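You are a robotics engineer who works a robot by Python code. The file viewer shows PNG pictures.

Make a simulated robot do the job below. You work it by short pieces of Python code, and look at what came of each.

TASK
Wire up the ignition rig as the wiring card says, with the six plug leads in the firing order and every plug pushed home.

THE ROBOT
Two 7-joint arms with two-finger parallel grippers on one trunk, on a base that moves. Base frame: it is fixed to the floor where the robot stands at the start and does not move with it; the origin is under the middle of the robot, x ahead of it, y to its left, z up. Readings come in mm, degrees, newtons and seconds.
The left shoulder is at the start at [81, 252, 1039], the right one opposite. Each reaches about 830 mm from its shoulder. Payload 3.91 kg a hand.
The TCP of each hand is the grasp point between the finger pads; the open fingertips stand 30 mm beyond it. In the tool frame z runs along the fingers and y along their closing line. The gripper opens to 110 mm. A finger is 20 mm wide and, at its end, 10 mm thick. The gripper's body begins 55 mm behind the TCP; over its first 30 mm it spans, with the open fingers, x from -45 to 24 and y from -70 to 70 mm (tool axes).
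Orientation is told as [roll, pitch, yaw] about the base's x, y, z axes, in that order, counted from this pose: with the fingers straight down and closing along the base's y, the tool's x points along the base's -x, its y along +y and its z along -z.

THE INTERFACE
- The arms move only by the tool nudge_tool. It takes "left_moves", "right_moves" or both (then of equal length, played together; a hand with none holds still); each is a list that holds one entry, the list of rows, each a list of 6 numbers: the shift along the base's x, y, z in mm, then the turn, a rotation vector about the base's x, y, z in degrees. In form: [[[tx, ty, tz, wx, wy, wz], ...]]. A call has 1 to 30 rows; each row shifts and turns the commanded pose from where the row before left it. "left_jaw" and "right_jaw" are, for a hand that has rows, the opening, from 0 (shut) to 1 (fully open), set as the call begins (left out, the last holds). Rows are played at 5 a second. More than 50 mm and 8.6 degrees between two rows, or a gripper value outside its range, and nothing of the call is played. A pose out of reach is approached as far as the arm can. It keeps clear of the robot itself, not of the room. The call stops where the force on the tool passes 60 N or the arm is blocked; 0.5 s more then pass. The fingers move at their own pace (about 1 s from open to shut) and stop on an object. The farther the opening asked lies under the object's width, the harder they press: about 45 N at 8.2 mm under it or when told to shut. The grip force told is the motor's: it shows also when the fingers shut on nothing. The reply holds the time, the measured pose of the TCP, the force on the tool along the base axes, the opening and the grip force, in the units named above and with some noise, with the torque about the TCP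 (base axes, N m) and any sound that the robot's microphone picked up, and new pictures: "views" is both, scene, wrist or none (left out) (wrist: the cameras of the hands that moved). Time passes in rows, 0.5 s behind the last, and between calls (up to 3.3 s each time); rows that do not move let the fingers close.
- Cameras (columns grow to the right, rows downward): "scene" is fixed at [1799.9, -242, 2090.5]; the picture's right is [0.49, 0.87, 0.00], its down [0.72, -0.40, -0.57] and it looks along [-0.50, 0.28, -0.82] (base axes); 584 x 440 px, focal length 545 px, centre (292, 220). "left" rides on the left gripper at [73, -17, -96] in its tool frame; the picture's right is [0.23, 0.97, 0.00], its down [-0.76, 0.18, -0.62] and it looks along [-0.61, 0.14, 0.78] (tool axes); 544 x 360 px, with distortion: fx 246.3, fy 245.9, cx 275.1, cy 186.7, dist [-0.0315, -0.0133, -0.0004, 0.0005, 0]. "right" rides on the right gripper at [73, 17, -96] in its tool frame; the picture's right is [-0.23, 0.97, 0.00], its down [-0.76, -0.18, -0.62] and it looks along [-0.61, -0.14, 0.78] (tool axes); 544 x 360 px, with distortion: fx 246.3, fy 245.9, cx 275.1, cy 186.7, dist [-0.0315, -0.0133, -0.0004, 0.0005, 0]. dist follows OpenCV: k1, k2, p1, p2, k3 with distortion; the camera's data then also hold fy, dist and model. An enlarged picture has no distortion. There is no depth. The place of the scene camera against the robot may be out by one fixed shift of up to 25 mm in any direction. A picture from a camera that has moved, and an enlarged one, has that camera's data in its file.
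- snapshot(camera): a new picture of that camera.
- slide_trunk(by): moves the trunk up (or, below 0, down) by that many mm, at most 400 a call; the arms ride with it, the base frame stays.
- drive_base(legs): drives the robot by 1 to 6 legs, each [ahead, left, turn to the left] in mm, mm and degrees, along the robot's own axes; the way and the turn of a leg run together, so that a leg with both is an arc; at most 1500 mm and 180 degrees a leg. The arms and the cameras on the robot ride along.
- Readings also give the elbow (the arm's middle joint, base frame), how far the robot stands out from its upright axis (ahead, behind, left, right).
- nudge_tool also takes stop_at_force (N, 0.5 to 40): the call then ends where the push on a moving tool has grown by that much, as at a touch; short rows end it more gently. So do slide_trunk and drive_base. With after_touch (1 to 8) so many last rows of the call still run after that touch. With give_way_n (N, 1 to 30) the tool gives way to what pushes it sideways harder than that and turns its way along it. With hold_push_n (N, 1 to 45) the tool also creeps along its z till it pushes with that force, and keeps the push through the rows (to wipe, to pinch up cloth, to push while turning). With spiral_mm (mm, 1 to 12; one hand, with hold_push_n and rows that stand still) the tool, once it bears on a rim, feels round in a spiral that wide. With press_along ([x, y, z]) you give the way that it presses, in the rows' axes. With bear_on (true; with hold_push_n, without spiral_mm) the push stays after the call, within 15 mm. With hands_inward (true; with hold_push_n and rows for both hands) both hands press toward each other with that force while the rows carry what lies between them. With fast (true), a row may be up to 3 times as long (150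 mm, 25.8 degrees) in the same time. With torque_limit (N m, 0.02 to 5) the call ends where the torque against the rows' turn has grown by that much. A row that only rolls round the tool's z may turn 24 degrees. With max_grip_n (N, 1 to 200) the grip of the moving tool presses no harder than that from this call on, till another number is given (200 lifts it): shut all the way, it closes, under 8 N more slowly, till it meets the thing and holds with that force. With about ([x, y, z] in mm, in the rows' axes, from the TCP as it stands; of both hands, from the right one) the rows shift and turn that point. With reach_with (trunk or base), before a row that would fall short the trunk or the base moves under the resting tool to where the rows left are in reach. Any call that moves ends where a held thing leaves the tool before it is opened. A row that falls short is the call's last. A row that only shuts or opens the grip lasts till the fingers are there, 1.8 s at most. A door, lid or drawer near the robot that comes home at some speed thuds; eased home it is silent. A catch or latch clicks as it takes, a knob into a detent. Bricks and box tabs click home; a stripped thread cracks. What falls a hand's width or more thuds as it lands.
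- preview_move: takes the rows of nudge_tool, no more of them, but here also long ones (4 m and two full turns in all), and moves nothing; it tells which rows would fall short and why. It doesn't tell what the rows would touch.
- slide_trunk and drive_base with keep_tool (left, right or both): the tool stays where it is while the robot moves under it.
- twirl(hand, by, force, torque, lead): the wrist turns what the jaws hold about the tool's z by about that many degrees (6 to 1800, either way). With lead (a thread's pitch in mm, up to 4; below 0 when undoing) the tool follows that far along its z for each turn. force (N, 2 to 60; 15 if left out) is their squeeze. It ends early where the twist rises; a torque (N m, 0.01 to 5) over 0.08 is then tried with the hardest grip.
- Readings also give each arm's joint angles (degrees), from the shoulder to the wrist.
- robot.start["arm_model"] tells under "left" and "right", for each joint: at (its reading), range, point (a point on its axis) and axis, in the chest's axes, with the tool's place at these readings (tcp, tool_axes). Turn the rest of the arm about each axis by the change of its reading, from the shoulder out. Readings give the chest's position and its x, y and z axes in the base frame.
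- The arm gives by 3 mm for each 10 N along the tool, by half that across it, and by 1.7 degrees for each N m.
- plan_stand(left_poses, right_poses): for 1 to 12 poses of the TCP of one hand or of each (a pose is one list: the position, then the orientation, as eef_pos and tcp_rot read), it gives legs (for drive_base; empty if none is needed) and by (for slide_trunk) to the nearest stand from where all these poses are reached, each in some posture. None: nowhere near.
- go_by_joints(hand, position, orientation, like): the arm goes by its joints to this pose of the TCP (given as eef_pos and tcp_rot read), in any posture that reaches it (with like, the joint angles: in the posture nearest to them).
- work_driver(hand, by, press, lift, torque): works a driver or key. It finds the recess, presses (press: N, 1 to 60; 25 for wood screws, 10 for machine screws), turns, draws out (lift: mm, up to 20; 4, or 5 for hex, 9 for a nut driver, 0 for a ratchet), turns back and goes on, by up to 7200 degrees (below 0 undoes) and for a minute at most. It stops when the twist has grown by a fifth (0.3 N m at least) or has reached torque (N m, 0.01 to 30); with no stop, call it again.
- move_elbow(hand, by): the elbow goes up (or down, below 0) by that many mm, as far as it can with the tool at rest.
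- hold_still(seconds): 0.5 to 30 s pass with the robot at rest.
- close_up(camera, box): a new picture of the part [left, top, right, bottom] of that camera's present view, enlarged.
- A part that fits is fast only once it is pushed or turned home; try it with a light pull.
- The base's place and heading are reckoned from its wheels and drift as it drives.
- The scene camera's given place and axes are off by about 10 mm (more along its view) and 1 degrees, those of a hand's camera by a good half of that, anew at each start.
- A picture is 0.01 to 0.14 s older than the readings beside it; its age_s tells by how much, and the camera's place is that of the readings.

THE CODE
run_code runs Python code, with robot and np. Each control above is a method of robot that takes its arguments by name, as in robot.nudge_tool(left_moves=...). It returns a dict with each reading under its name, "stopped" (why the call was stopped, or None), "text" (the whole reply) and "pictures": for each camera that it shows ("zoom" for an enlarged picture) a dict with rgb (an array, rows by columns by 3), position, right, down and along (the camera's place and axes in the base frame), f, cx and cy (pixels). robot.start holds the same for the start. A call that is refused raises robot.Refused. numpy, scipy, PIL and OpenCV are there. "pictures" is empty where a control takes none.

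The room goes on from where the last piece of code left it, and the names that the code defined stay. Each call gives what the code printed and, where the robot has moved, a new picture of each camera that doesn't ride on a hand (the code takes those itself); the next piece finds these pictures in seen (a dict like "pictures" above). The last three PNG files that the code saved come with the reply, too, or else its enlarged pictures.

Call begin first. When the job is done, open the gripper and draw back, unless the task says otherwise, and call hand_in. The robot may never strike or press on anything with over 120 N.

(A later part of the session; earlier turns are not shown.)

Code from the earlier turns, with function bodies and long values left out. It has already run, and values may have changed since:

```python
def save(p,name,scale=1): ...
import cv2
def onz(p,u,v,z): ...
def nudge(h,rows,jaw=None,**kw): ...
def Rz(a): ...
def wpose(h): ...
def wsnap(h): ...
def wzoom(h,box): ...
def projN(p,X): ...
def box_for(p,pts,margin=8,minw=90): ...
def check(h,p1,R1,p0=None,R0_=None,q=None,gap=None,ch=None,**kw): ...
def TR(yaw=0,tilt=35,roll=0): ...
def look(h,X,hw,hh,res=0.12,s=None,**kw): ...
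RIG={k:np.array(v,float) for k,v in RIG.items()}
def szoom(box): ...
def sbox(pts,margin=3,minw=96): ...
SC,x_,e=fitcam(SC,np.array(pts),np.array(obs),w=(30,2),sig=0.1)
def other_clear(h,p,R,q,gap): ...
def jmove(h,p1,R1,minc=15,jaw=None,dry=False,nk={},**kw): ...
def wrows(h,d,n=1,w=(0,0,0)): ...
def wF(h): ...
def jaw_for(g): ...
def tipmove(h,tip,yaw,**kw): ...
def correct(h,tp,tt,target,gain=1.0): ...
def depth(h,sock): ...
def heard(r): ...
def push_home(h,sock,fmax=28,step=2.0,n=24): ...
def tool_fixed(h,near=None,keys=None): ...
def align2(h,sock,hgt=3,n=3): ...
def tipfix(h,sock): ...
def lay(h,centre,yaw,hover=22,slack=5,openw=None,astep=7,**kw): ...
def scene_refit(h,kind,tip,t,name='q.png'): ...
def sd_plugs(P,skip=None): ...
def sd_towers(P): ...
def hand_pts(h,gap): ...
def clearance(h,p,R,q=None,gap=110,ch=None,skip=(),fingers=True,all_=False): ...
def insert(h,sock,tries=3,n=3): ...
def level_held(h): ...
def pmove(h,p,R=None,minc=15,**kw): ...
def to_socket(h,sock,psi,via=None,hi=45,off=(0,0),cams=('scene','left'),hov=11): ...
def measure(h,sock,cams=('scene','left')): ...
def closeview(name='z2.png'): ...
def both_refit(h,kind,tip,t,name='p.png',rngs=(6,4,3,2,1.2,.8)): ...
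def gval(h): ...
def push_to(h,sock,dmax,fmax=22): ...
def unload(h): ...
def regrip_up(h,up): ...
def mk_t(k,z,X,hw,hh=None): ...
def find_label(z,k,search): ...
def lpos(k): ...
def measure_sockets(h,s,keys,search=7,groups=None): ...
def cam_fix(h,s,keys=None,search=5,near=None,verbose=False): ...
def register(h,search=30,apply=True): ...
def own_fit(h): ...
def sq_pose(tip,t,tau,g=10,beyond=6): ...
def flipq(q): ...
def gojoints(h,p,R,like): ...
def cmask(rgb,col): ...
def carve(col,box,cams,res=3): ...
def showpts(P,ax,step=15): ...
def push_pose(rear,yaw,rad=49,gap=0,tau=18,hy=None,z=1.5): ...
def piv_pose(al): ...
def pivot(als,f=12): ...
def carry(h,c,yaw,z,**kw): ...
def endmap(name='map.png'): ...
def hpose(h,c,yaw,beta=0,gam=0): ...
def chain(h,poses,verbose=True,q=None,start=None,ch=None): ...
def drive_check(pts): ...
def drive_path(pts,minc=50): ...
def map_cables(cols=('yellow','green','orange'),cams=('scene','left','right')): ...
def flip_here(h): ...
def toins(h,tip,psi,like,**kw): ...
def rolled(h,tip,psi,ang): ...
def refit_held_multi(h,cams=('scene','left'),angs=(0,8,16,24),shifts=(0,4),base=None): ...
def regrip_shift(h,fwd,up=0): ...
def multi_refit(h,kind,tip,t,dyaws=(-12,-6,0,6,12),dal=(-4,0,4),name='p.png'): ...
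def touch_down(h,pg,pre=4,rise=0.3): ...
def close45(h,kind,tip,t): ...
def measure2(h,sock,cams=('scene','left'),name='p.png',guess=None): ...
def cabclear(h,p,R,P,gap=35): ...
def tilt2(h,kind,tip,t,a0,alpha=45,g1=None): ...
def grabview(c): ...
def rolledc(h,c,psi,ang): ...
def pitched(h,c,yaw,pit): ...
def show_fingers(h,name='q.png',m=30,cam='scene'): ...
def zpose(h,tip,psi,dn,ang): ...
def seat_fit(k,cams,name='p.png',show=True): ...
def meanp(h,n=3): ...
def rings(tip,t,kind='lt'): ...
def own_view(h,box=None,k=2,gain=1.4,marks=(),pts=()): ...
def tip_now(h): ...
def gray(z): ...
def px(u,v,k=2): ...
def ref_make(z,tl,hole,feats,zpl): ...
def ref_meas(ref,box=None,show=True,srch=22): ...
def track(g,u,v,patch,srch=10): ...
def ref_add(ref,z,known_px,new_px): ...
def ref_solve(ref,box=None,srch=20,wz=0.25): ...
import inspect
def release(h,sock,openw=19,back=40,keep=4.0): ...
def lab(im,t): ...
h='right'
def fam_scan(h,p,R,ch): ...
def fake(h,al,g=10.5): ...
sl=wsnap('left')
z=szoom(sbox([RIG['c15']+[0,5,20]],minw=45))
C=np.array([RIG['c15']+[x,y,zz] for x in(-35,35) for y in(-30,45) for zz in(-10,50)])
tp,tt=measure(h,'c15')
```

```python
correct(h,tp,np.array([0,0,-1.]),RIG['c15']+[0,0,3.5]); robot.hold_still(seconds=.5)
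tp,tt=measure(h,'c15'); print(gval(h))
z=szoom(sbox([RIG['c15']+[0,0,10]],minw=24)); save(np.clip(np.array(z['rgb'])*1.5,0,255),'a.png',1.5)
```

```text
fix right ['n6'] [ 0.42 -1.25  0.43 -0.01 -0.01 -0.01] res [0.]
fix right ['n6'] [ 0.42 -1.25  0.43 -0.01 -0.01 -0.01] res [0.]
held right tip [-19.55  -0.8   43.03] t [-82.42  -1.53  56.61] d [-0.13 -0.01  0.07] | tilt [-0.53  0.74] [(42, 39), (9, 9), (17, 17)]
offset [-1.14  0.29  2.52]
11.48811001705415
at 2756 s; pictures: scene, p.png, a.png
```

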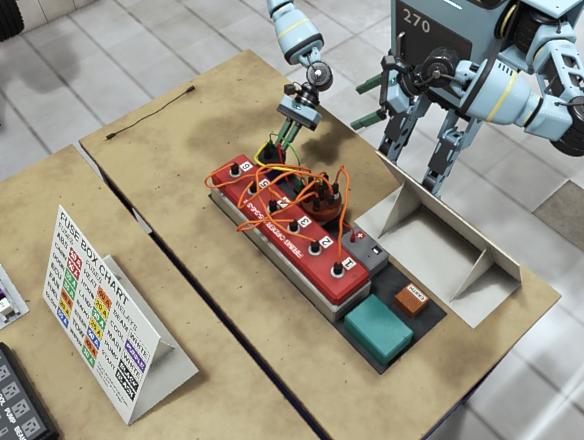

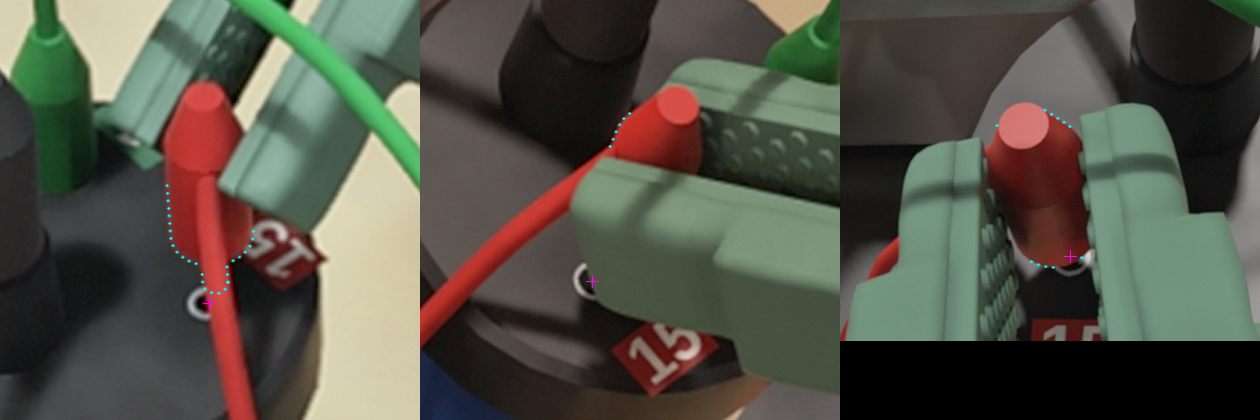

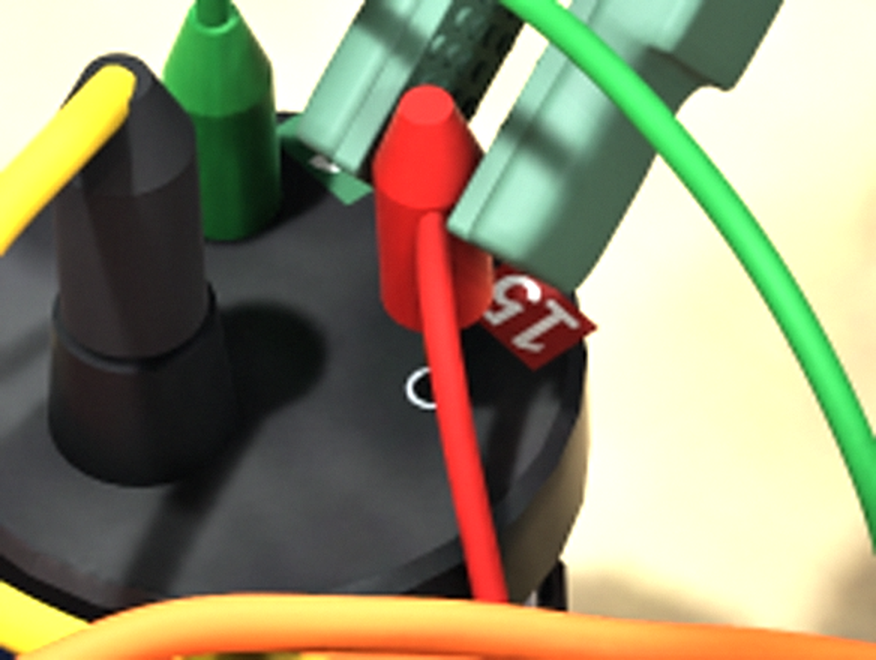

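```python
print(SC['right'],SC['down'])
r=nudge(h,wrows(h,[1.2,-0.5,0],1)+[[0]*6]*2); robot.hold_still(seconds=.5)
tp,tt=measure(h,'c15')
```

```text
[-0.76  0.65 -0.01] [ 0.54  0.62 -0.57]
fix right ['n5', 'n6'] [ 1.12 -0.61 -0.9  -0.03 -0.    0.  ] res [0.02 0.02]
fix right ['n5', 'n6'] [ 1.12 -0.61 -0.9  -0.03 -0.    0.  ] res [0.02 0.02]
held right tip [-19.09  -0.76  42.39] t [-82.1   -1.73  57.06] d [0.02 0.11 0.05] | tilt [-0.26  0.84] [(40, 32), (9, 9), (16, 16)]
offset [ 0.35 -0.27  2.77]
at 2757 s; pictures: scene, p.png
```

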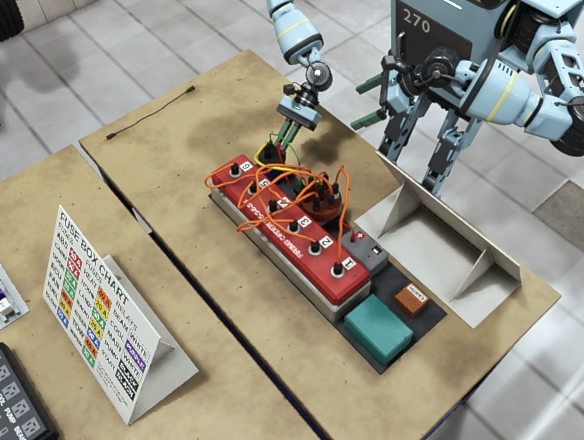

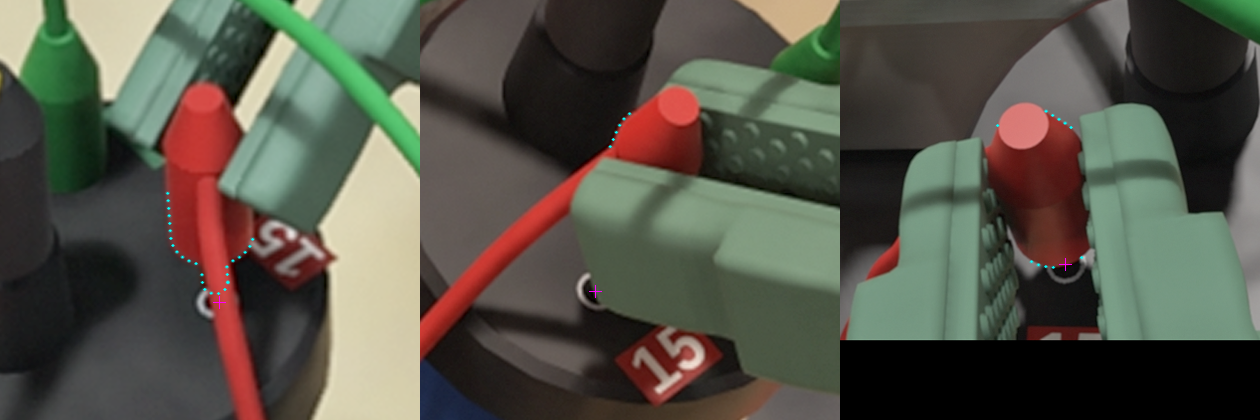

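```python
d0=depth(h,'c15'); print('d0',d0)
r=nudge(h,wrows(h,[0,0,-7],7)+[[0]*6]*2,stop_at_force=3); print(bool(r['stopped']),wF(h),depth(h,'c15'),heard(r))
for i in range(5):
    F=wF(h); lat=np.clip(F[:2]*0.15,-0.5,0.5)*(np.abs(F[:2])>1.2)
    r=nudge(h,wrows(h,[lat[0],lat[1],-1.0],1)+[[0]*6]*2); F=wF(h); print(round(depth(h,'c15'),1),F,heard(r))
    if F[2]>6: break
print(tipfix(h,'c15'))
z=szoom(sbox([RIG['c15']+[0,0,10]],minw=24)); save(np.clip(np.array(z['rgb'])*1.5,0,255),'a.png',1.5)
```

```text
d0 -4.387542103473834
True [-0.58  0.15 -0.1 ] -0.187542103473902 []
0.2 [-0.72  2.04  0.9 ] []
3.1 [-0.58  1.8   2.2 ] []
3.6 [0.22 1.7  3.8 ] []
3.8 [-1.7   0.63  3.8 ] []
5.9 [0.   1.24 3.6 ] []
fix right ['n6'] [-0.27 -0.04 -0.32 -0.    0.01 -0.  ] res [0.]
[-0.25  0.03 -5.38]
at 2763 s; pictures: scene, a.png
```

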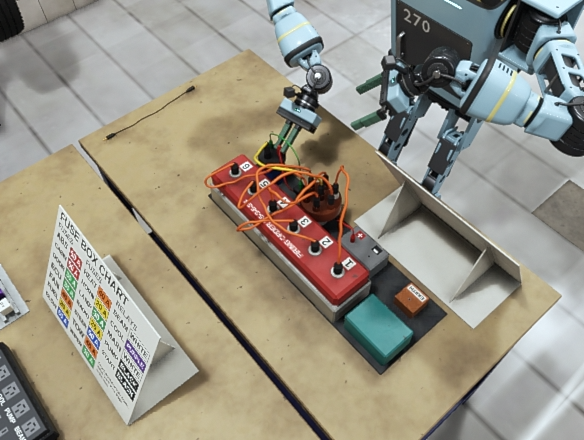

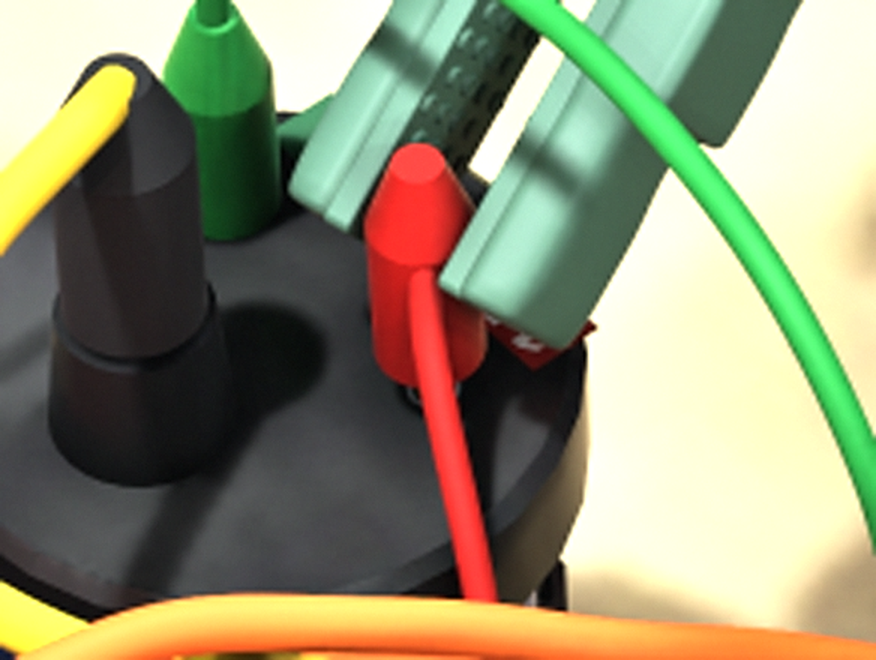

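```python
sn=push_home(h,'c15',fmax=20,step=1.2,n=18); print(sn,tipfix(h,'c15'))
z=szoom(sbox([RIG['c15']+[0,0,10]],minw=24)); save(np.clip(np.array(z['rgb'])*1.5,0,255),'a.png',1.5)
save(seat_fit('sp',['scene']),'b.png',1.5)
```

```text
d 6.1 F [-0.53  0.75  4.8 ] []
  d 3.6 F [-1.19 -0.22  5.  ] []
  d 4.0 F [-1.46 -0.87  6.1 ] []
  d 5.2 F [-2.79  0.39  7.6 ] []
  d 6.3 F [-2.09 -0.92  8.1 ] []
  d 6.4 F [-1.92 -0.65 10.3 ] []
  d 10.1 F [-1.36  0.75  7.5 ] ['heard: snap']
  d 10.6 F [-1.82  0.56  9.3 ] []
  d 11.1 F [2.16 0.8  8.4 ] []
  d 10.4 F [-0.63 -0.87 12.2 ] []
fix right ['n4', 'n6'] [ 0.44 -0.49 -1.35 -0.05  0.01  0.02] res [0.01 0.01]
True [  0.54   0.15 -12.44]
at 2772 s; pictures: scene, a.png, b.png
```

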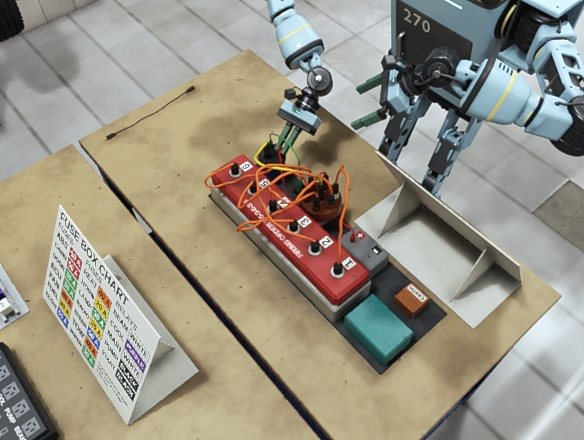

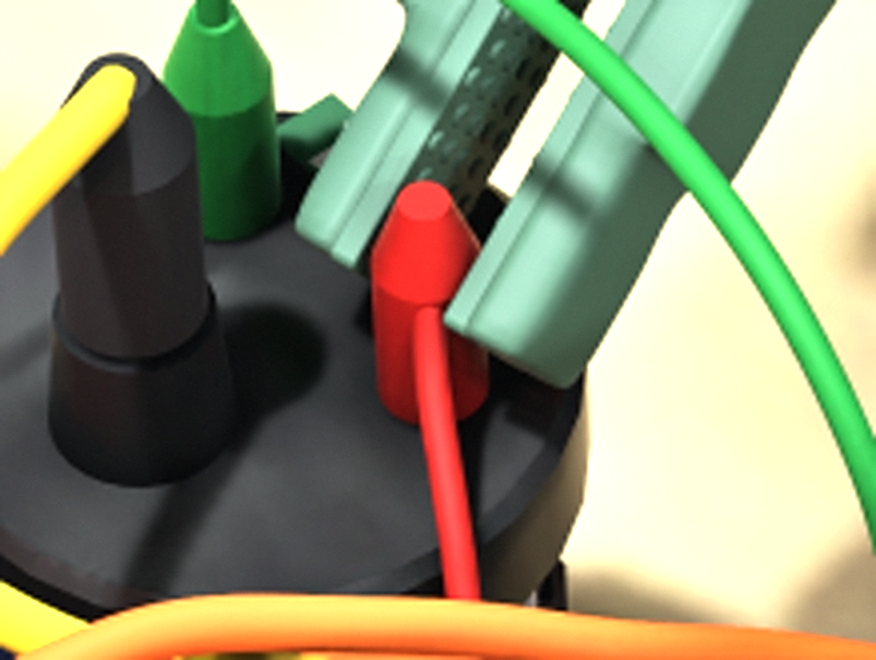

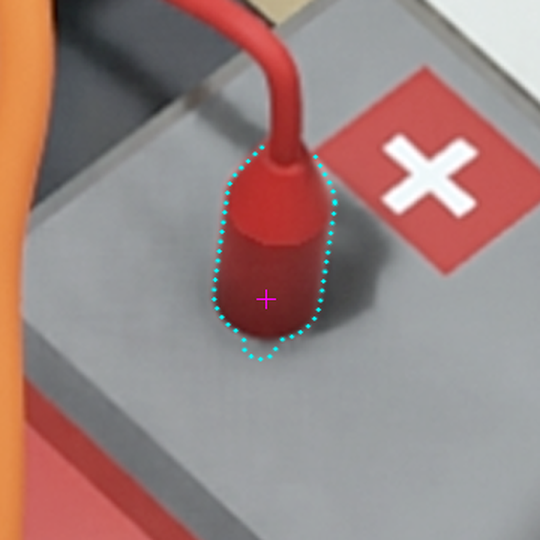

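```python
for i in range(2):
    r=nudge(h,wrows(h,[0,0,-1.0],1)+[[0]*6]*2); print(round(depth(h,'c15'),1),wF(h),heard(r))
    if wF(h)[2]>16: break
release(h,'c15',openw=18.5,back=50)
save(seat_fit('c15',['scene','right','left']),'p.png',1.7)
```

```text
10.4 [-1.24 -2.47 12.2 ] []
10.5 [-0.97 -1.82 14.8 ] []
ease 10.5 [2.52 1.43 2.  ]
right W [219.63 538.19 985.4 ] z [0.8, 0.17, -0.58] x [0.56, 0.12, 0.82] F [-0.22  0.78  0.1 ] gap 18.1 g 0.1 q [104, 30, -119, 116, 17, -66, -74] elb [  34.  232. 1234.] stop None
[]
fix right ['n4'] [ 0.58 -0.19  0.53  0.   -0.01 -0.01] res [0.]
at 2781 s; pictures: scene, p.png
```

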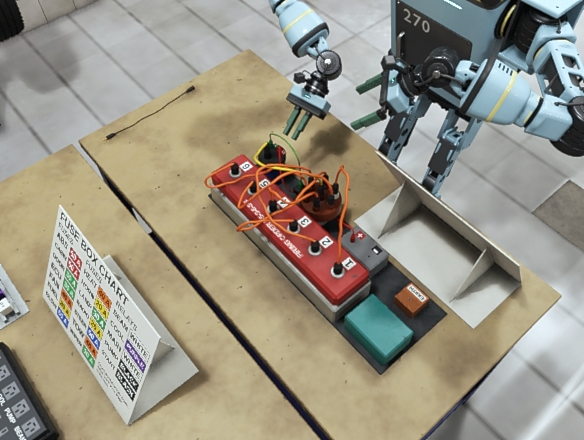

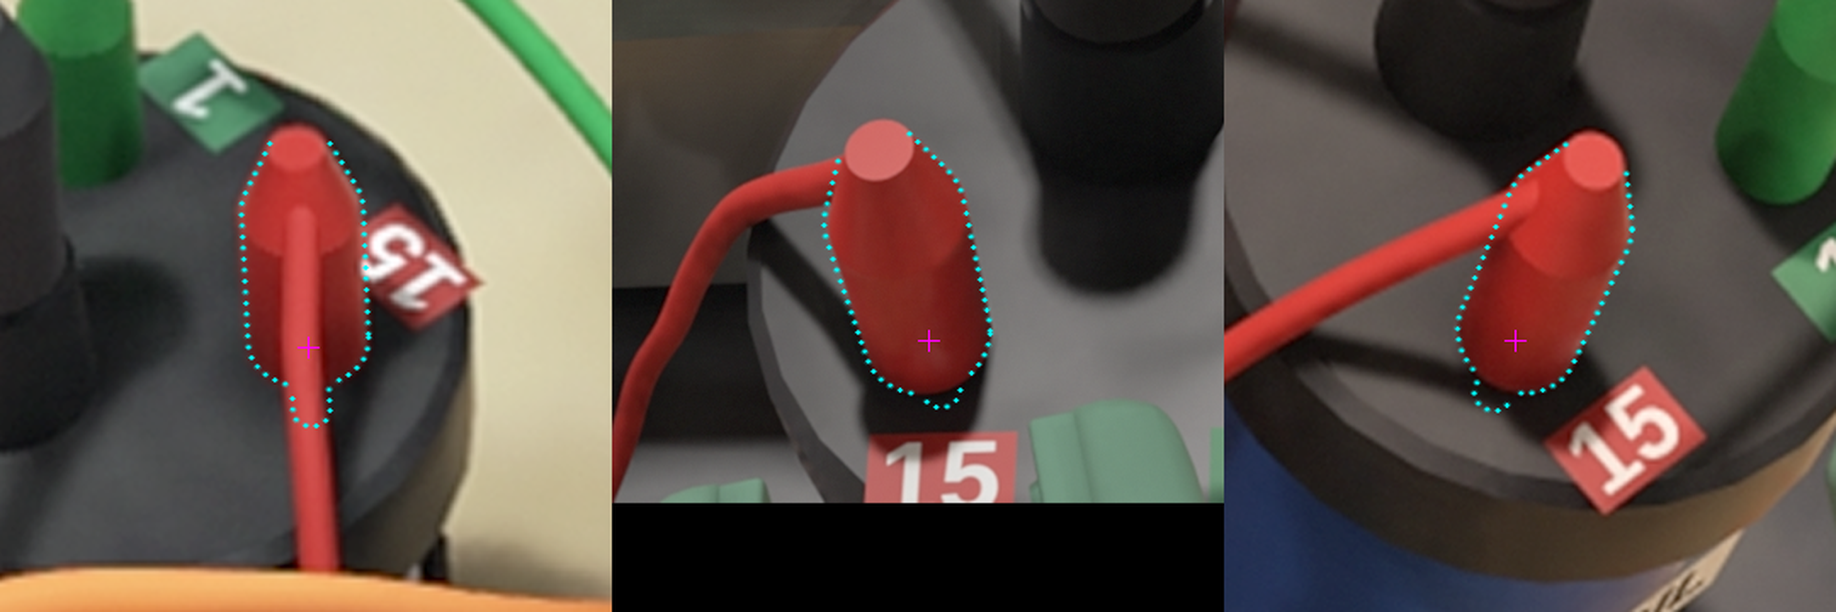

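```python
print({k:RIG[k].round(1).tolist() for k in RIG})
p,R=wpose(h)
W2=[(np.array([170,535,990.]),R),(np.array([165,540,985.]),TR(15,55,0)@Rz(90)),(np.array([160,545,950.]),TR(20,55,0)@Rz(170))]
ok=chain(h,W2)
if ok:
    for p1,R1 in W2: pmove(h,p1,R1,step=20,astep=7,minc=15,stop_at_force=4)
    nudge(h,[[0]*6]*3,jaw=1.0); s=wsnap(h); print(s['position']); save(np.array(s['rgb'])[::-1,::-1],'r.png',2)
```

```text
{'w1': [421.0, 931.0, 949.5], 'w2': [421.0, 851.0, 949.5], 'w3': [421.0, 771.0, 949.5], 'w4': [421.0, 691.0, 949.5], 'w5': [421.0, 611.0, 949.5], 'w6': [421.0, 531.0, 949.5], 'tC': [293.0, 731.0, 945.5], 'coil': [311.0, 531.0, 949.5], 'c15': [283.0, 550.0, 931.5], 'c1': [283.0, 512.0, 931.5], 'dist': [293.0, 651.0, 889.5], 'sp': [303.0, 866.0, 883.5], 'sm': [303.0, 926.0, 883.5], 't1': [260.1, 750.0, 941.5], 't5': [293.0, 769.0, 941.5], 't3': [325.9, 750.0, 941.5], 't6': [325.9, 712.0, 941.5], 't2': [293.0, 693.0, 941.5], 't4': [260.1, 712.0, 941.5], 'earth': [306.0, 1071.0, 866.5]}
[170. 535. 990.] {'ok': np.True_, 'clear': (50.7, 'coil', [-10.0, 20.0, 30.0]), 'margin': 18.9, 'jump': 5, 'q': [103.0, 31.0, -119.0, 125.0, 15.0, -74.0, -72.0]}
[165. 540. 985.] {'ok': np.True_, 'clear': (72.1, 'coil', [10.0, 20.0, 30.0]), 'margin': 18.6, 'jump': 5, 'q': [102.0, 31.0, -120.0, 125.0, 13.0, -72.0, 17.0]}
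[160. 545. 950.] {'ok': np.True_, 'clear': (62.1, 'coil', [-10.0, -20.0, 30.0]), 'margin': 18.8, 'jump': 5, 'q': [97.0, 32.0, -121.0, 123.0, 6.0, -67.0, 96.0]}
right W [168.08 534.56 990.5 ] z [0.8, 0.17, -0.58] x [0.56, 0.12, 0.82] F [ 0.17  0.68 -0.5 ] gap 18.1 g 0.0 q [103, 31, -120, 125, 15, -74, -71] elb [  32.  226. 1235.] stop None
right W [167.1  538.42 984.6 ] z [0.79, 0.21, -0.57] x [0.25, -0.97, 0.0] F [ 0.1   0.39 -0.4 ] gap 18.1 g 0.1 q [77, 38, -92, 125, 9, -76, -6] elb [ -11.  190. 1122.] stop None
right W [159.69 545.86 950.  ] z [0.77, 0.28, -0.57] x [-0.47, -0.36, -0.81] F [ 0.19 -0.05  0.2 ] gap 18.1 g 0.0 q [51, 36, -70, 123, 2, -70, 52] elb [ -75.  200. 1025.] stop None
[ 41.74 500.91 945.25]
at 2791 s; pictures: scene, r.png
```

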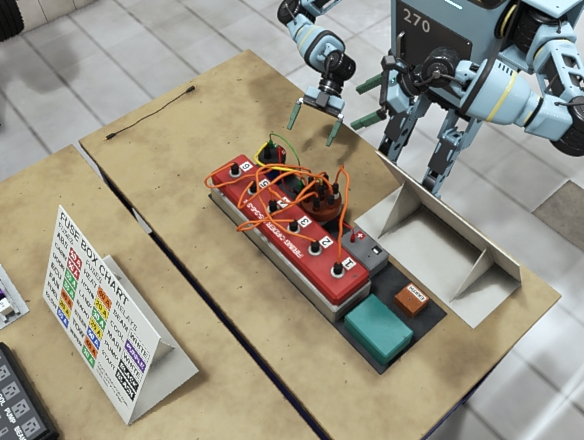

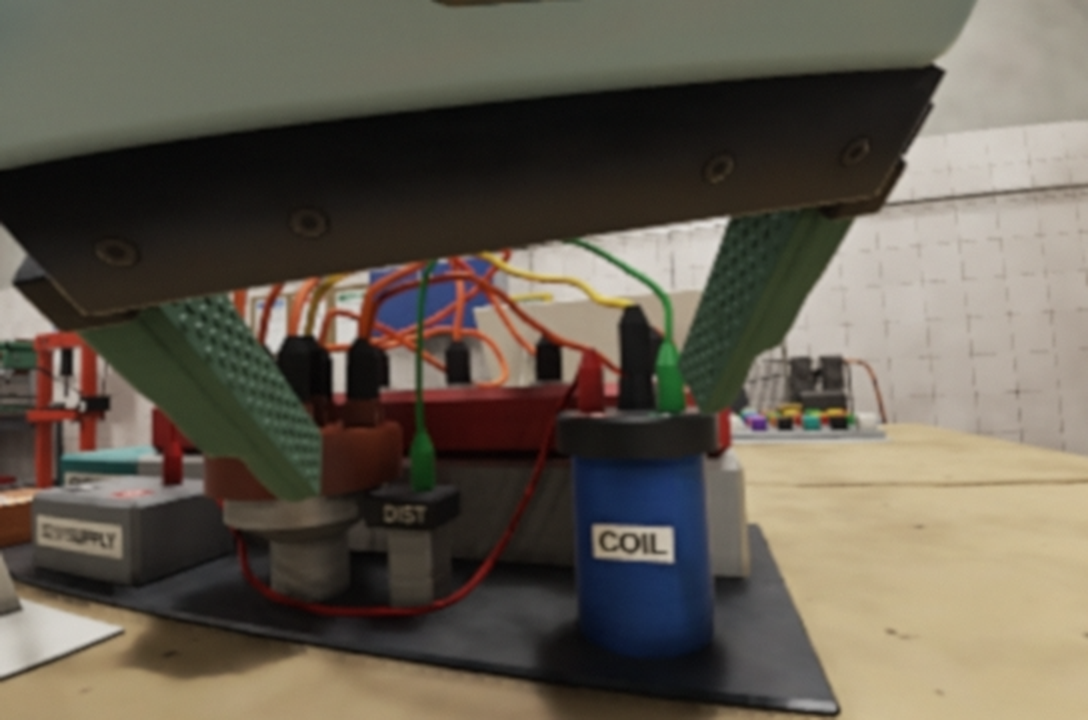

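```python
def foot(h,k,s=None,w=16,gain=2.2,size=(480,320),flip=True):
    s=s or wsnap(h); C=np.array([RIG[k]+[x,y,z] for x in(-w*.7,w*.7) for y in(-w*.7,w*.7) for z in(-w*.6,w*.6)]); z=wzoom(h,box_for(s,C,0))
    im=np.array(z['rgb']).astype(float); c=projN(z,RIG[k]); up=projN(z,RIG[k]+[0,0,1.])-c; sc=np.linalg.norm(projN(z,RIG[k]+z['right'])-c); ang=np.degrees(np.arctan2(up[0],-up[1]))
    M=cv2.getRotationMatrix2D((float(c[0]),float(c[1])),float(ang),float(size[0]/(2.6*w)/sc)); M[:,2]+=np.array(size)/2-c
    im=cv2.warpAffine(im,M,size,flags=cv2.INTER_CUBIC); im=(255*np.clip(im*gain/255.,0,1)**0.8).astype(np.uint8); return lab(im,k)
s=wsnap(h); A=[foot(h,k,s) for k in ('c15','coil','c1','dist','t2','t6','w4','w5','sp')]
save(np.vstack([np.hstack(A[:3]),np.hstack(A[3:6]),np.hstack(A[6:])]),'a.png',1.2)
```

```text
at 2791 s; pictures: a.png
```

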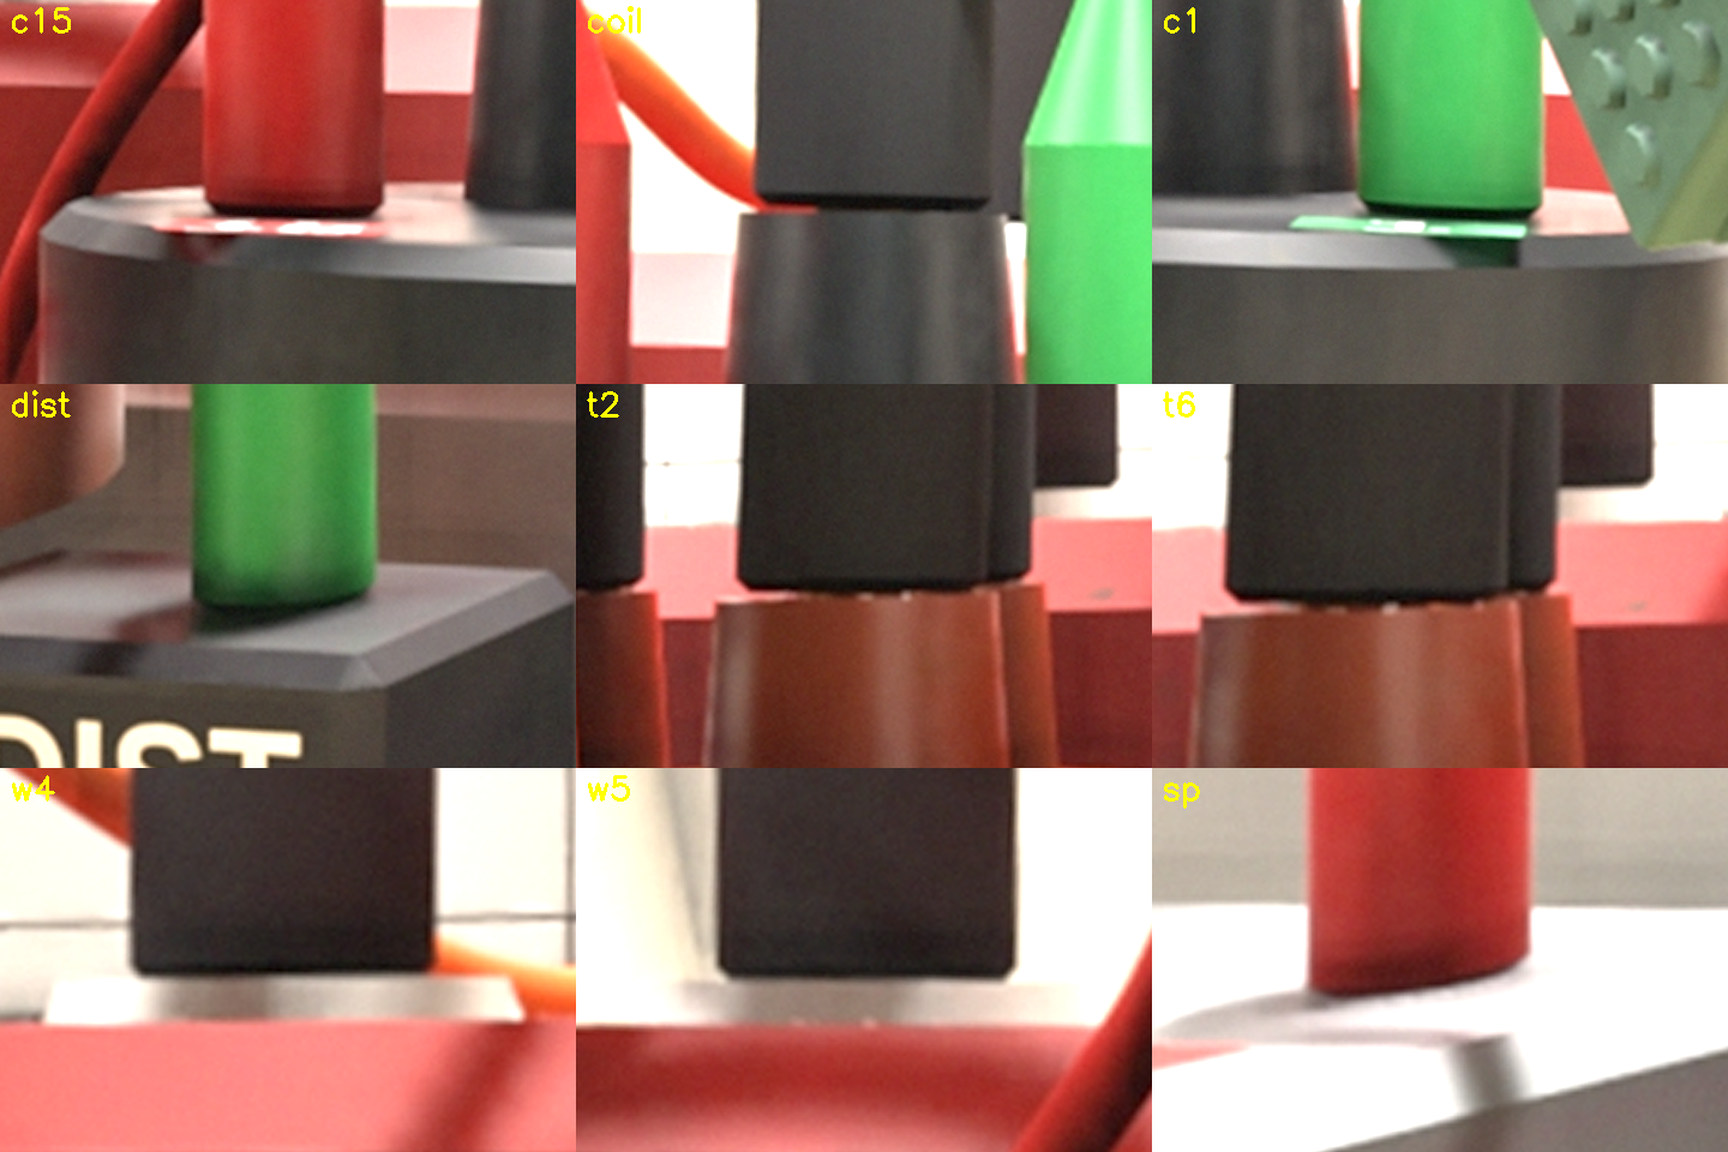

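```python
def footgrid(h,keys,name,ncol=3,**kw):
    s=wsnap(h); A=[]
    for k in keys:
        try: A.append(foot(h,k,s,**kw))
        except Exception as e: A.append(np.zeros((320,480,3),np.uint8))
    while len(A)%ncol: A.append(A[0]*0)
    save(np.vstack([np.hstack(A[i:i+ncol]) for i in range(0,len(A),ncol)]),name,1.2); return s
pmove(h,np.array([140,650,950.]),TR(22,55,0)@Rz(170),step=20,astep=6,minc=20,stop_at_force=4)
s=footgrid(h,('t1','t4','t5','tC','t3','t6','w2','w3','w6'),'a.png'); print(s['position']); save(np.array(s['rgb'])[::-1,::-1],'r.png',2)
```

```text
right W [140.04 649.28 948.7 ] z [0.76, 0.3, -0.58] x [-0.46, -0.38, -0.8] F [-0.02 -0.1   0.2 ] gap 110.1 g 0.1 q [52, 18, -74, 115, -3, -78, 51] elb [-56. 292. 997.] stop None
[ 23.12 599.66 944.37]
at 2796 s; pictures: scene, a.png, r.png
```

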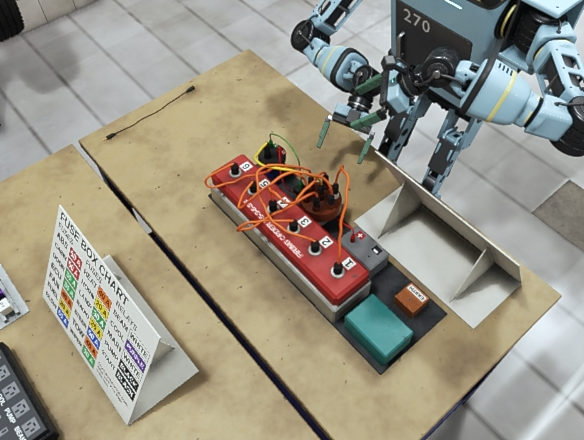

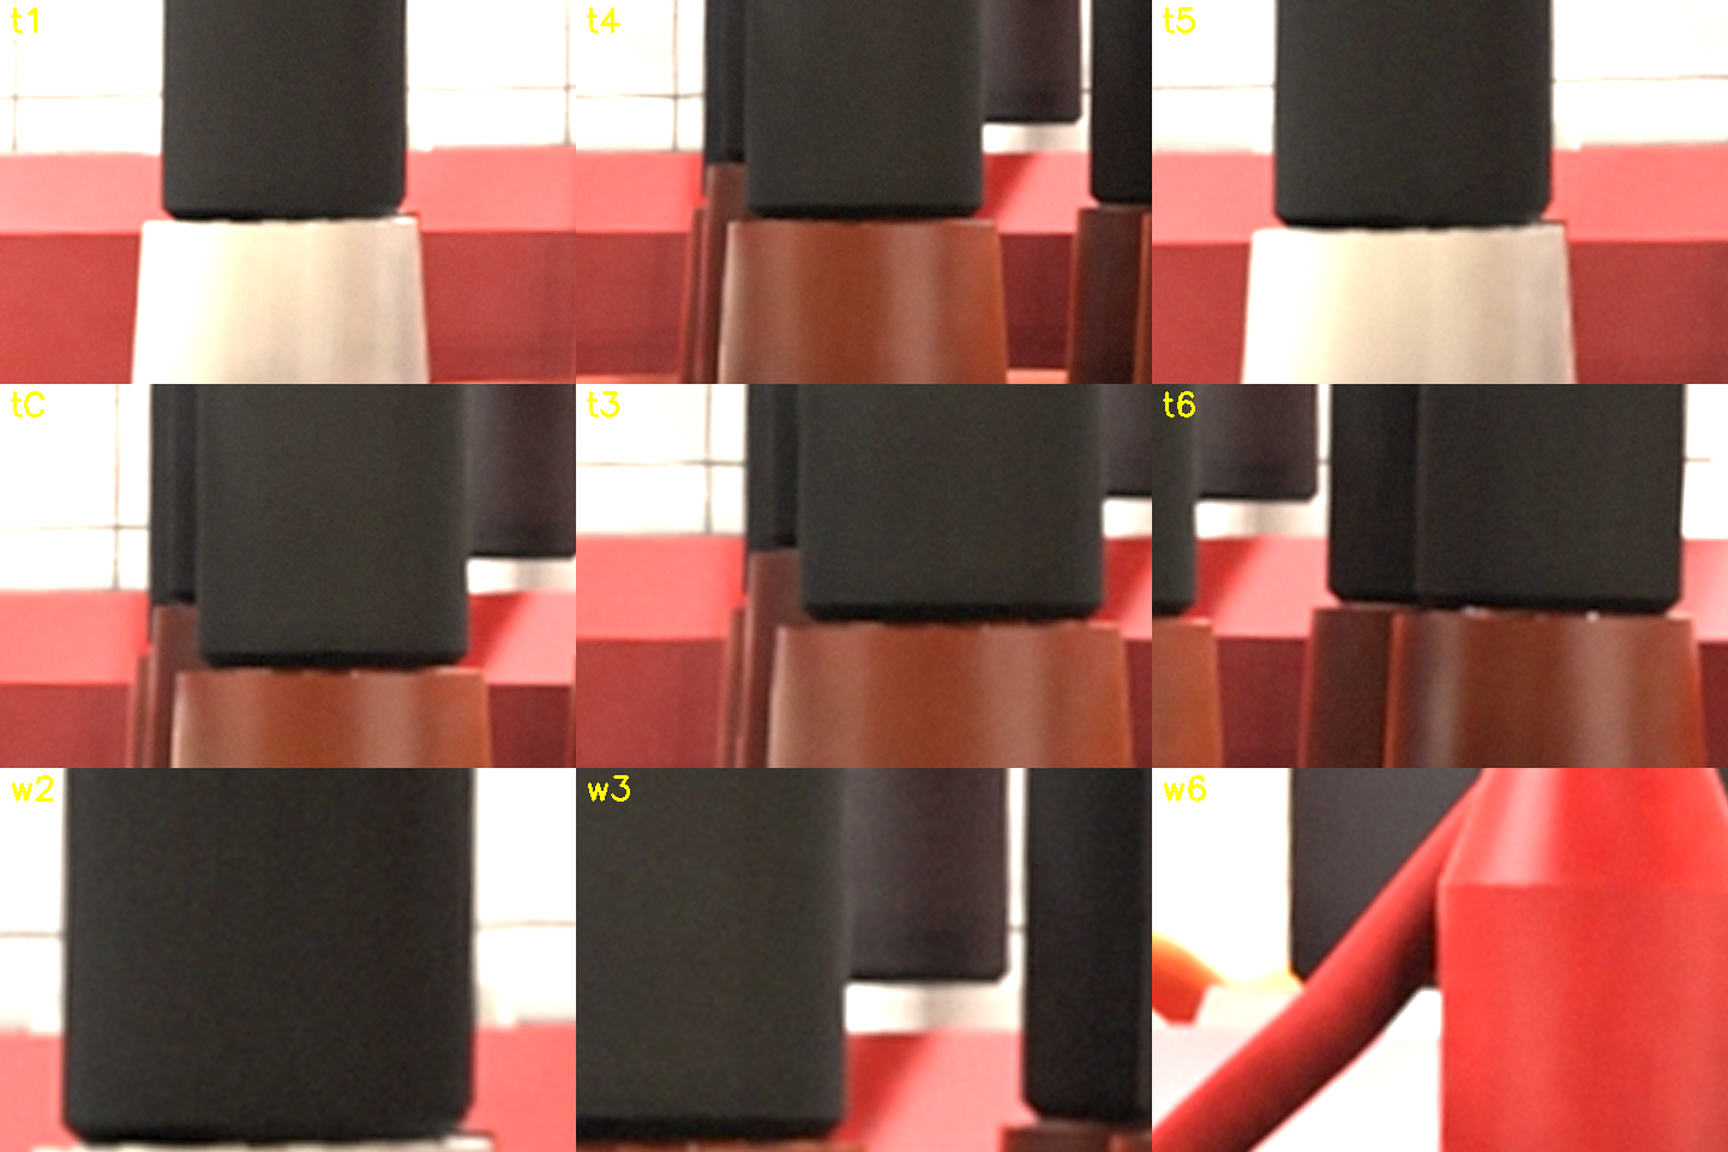

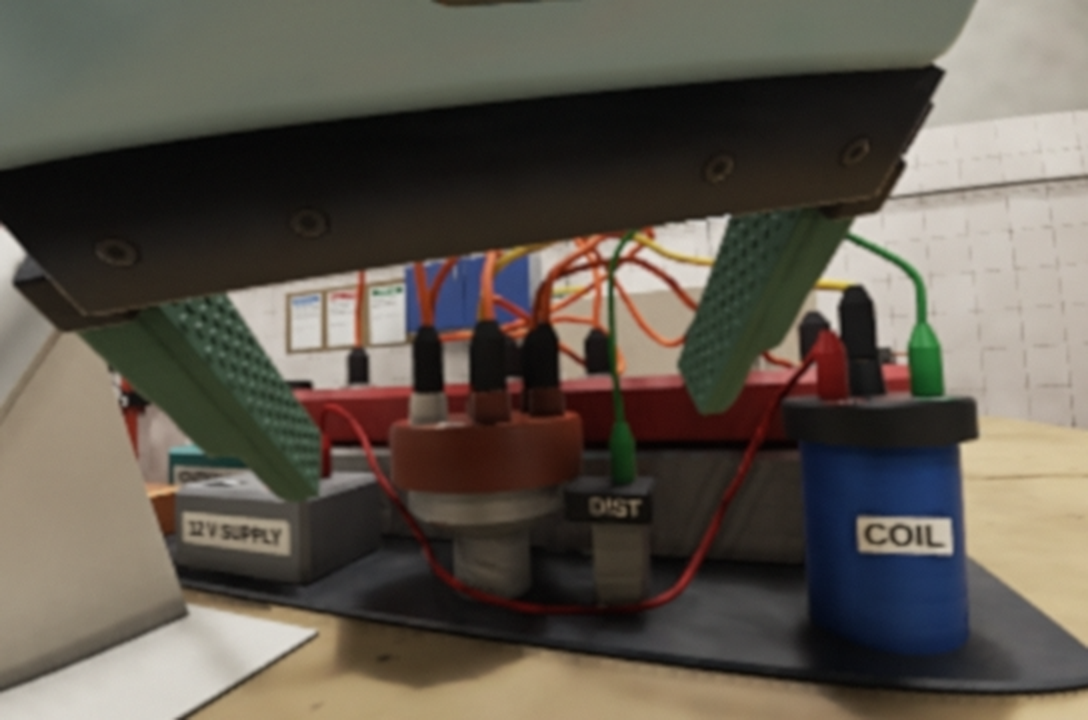

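```python
def vis(cam,k):
    d=RIG[k][:2]-cam[:2]; n=np.linalg.norm(d); d/=n; out=99
    for j in ('t1','t2','t3','t4','t5','t6','tC'):
        if j==k: continue
        e=RIG[j][:2]-cam[:2]; a=e@d
        if a<n: out=min(out,abs(e[0]*d[1]-e[1]*d[0])*n/a-10*n/a)
    return round(out)
for Yc in range(500,700,15): print(Yc,[(k,vis(np.array([23.,Yc]),k)) for k in ('t5','t3','tC','w1','w2')])
```

```text
500 [('t5', 0), ('t3', -4), ('tC', -3), ('w1', -9), ('w2', -13)]
515 [('t5', -1), ('t3', -5), ('tC', -5), ('w1', -2), ('w2', -13)]
530 [('t5', -3), ('t3', -7), ('tC', -6), ('w1', 6), ('w2', -5)]
545 [('t5', -4), ('t3', -8), ('tC', -8), ('w1', 14), ('w2', 4)]
560 [('t5', -5), ('t3', -10), ('tC', -10), ('w1', 23), ('w2', -1)]
575 [('t5', -7), ('t3', -13), ('tC', -11), ('w1', 32), ('w2', -6)]
590 [('t5', -9), ('t3', -10), ('tC', -10), ('w1', 42), ('w2', -12)]
605 [('t5', -10), ('t3', -8), ('tC', -8), ('w1', 52), ('w2', -15)]
620 [('t5', -11), ('t3', -6), ('tC', -6), ('w1', 63), ('w2', -6)]
635 [('t5', -9), ('t3', -4), ('tC', -4), ('w1', 73), ('w2', 2)]
650 [('t5', -7), ('t3', -3), ('tC', -1), ('w1', 82), ('w2', 8)]
665 [('t5', -5), ('t3', -1), ('tC', 1), ('w1', 91), ('w2', 15)]
680 [('t5', -3), ('t3', 1), ('tC', 3), ('w1', 99), ('w2', 23)]
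695 [('t5', 0), ('t3', 2), ('tC', 5), ('w1', 99), ('w2', 30)]
at 2796 s; pictures: none, as the robot has not moved
```

```python
p1,R1=np.array([140,688,950.]),TR(6,55,0)@Rz(175); c=check(h,p1,R1); print(c,other_clear(h,p1,R1,c['q'],110))
if c['ok'] and c['clear'][0]>20:
    pmove(h,p1,R1,step=15,astep=5,minc=20,stop_at_force=4)
    s=footgrid(h,('t5','t3','tC','w1','w2','w6'),'a.png',w=20); print(s['position']); save(np.array(s['rgb'])[::-1,::-1],'r.png',2)
```

```text
{'ok': np.True_, 'clear': (36.8, 'card', [-10.0, 73.0, -38.0]), 'margin': 22.4, 'jump': 4, 'q': array([ 51.,   4., -74., 105., -13., -93.,  65.])} 129.61537878509992
right W [139.57 686.73 949.5 ] z [0.82, 0.09, -0.57] x [-0.56, -0.15, -0.82] F [ 0.37  1.04 -0.4 ] gap 110.1 g 0.0 q [49, 4, -73, 105, -15, -92, 63] elb [-61. 376. 981.] stop None
[ 14.26 677.56 944.13]
at 2798 s; pictures: scene, a.png, r.png
```

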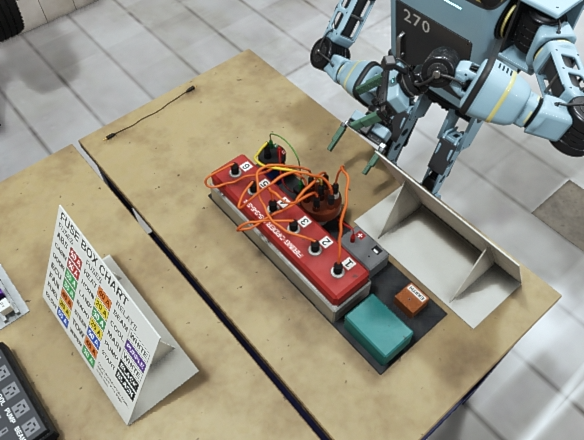

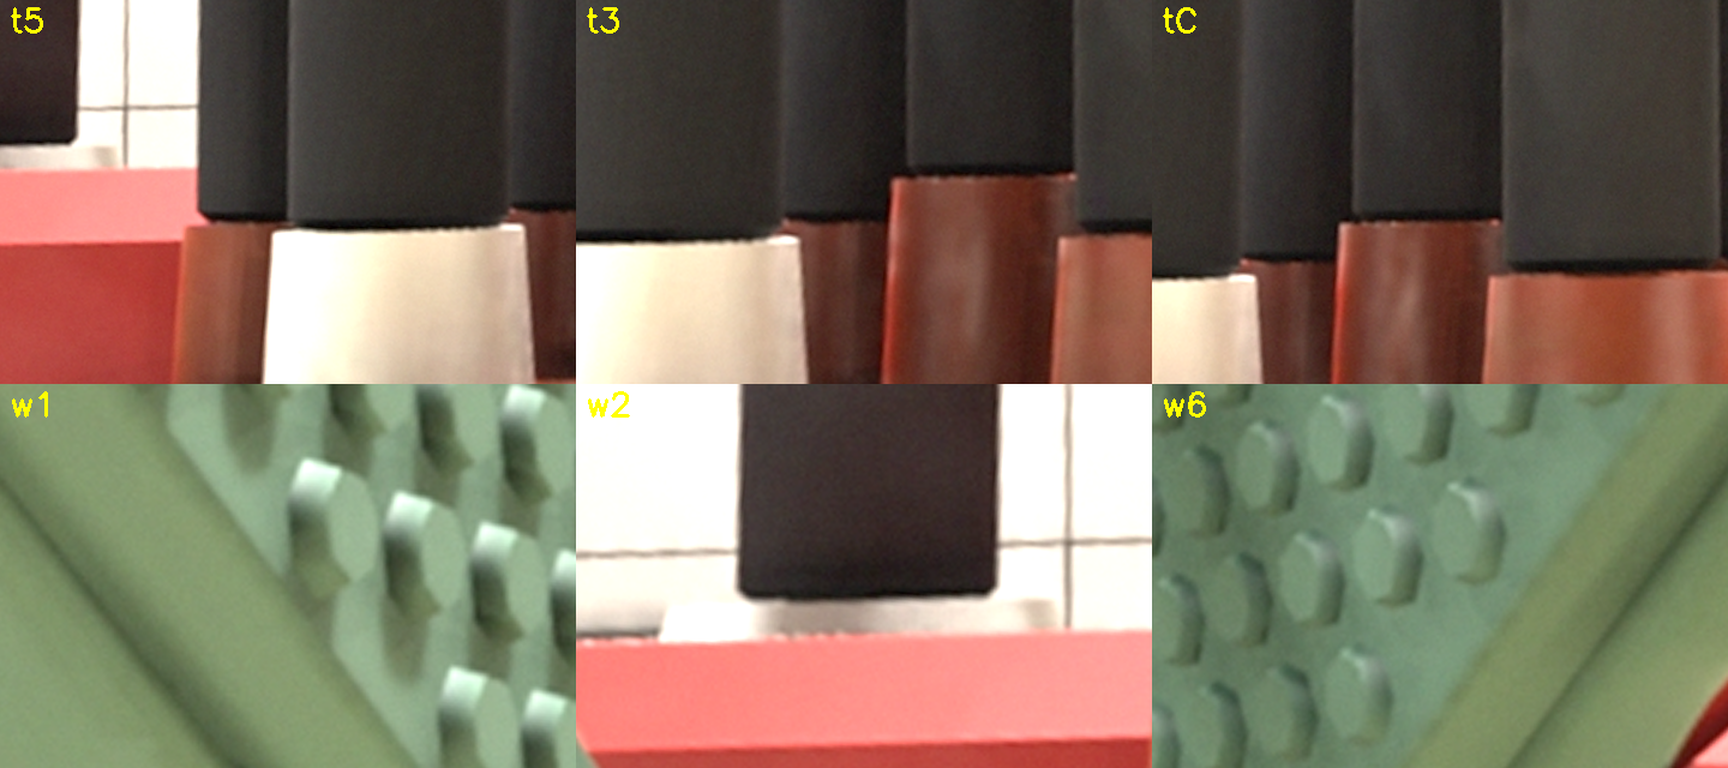

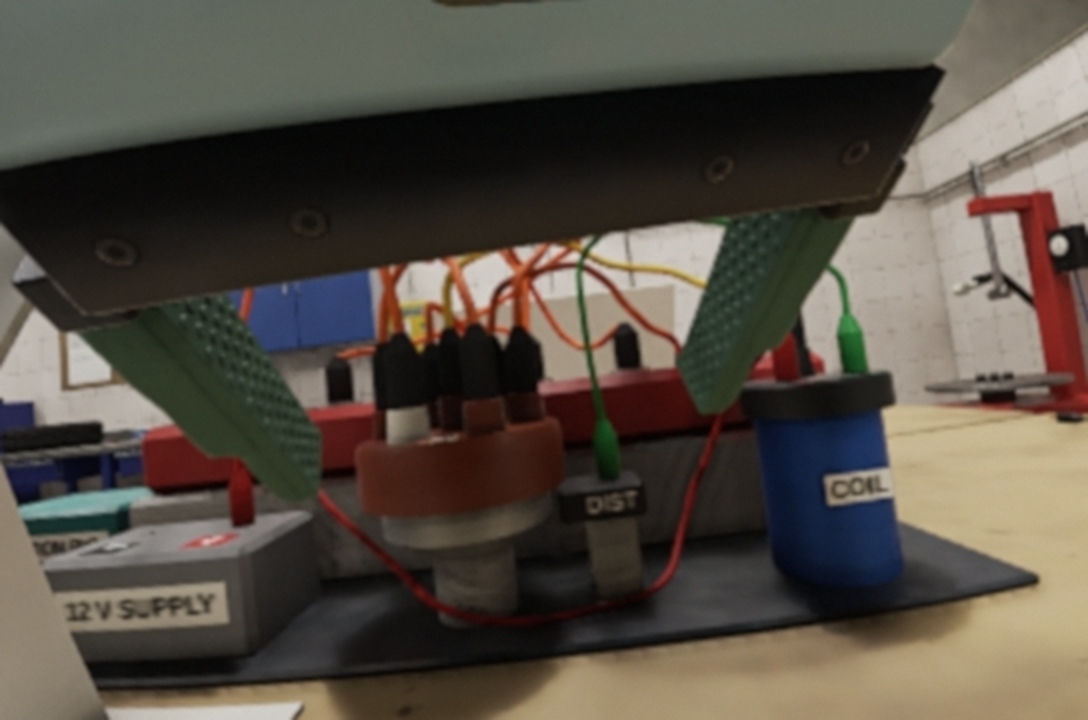

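```python
nudge(h,[[0]*6]*3,jaw=jaw_for(26)); s=footgrid(h,('w1','w6','sp'),'a.png',w=20)
z=szoom([95,70,210,155]); save(z,'b.png',2)
for u,v in ((106,139),(195,88)): print(onz(SC,u,v,826))
```

```text
[592.47  67.76 826.  ]
[249.55  58.45 826.  ]
at 2799 s; pictures: scene, a.png, b.png
```

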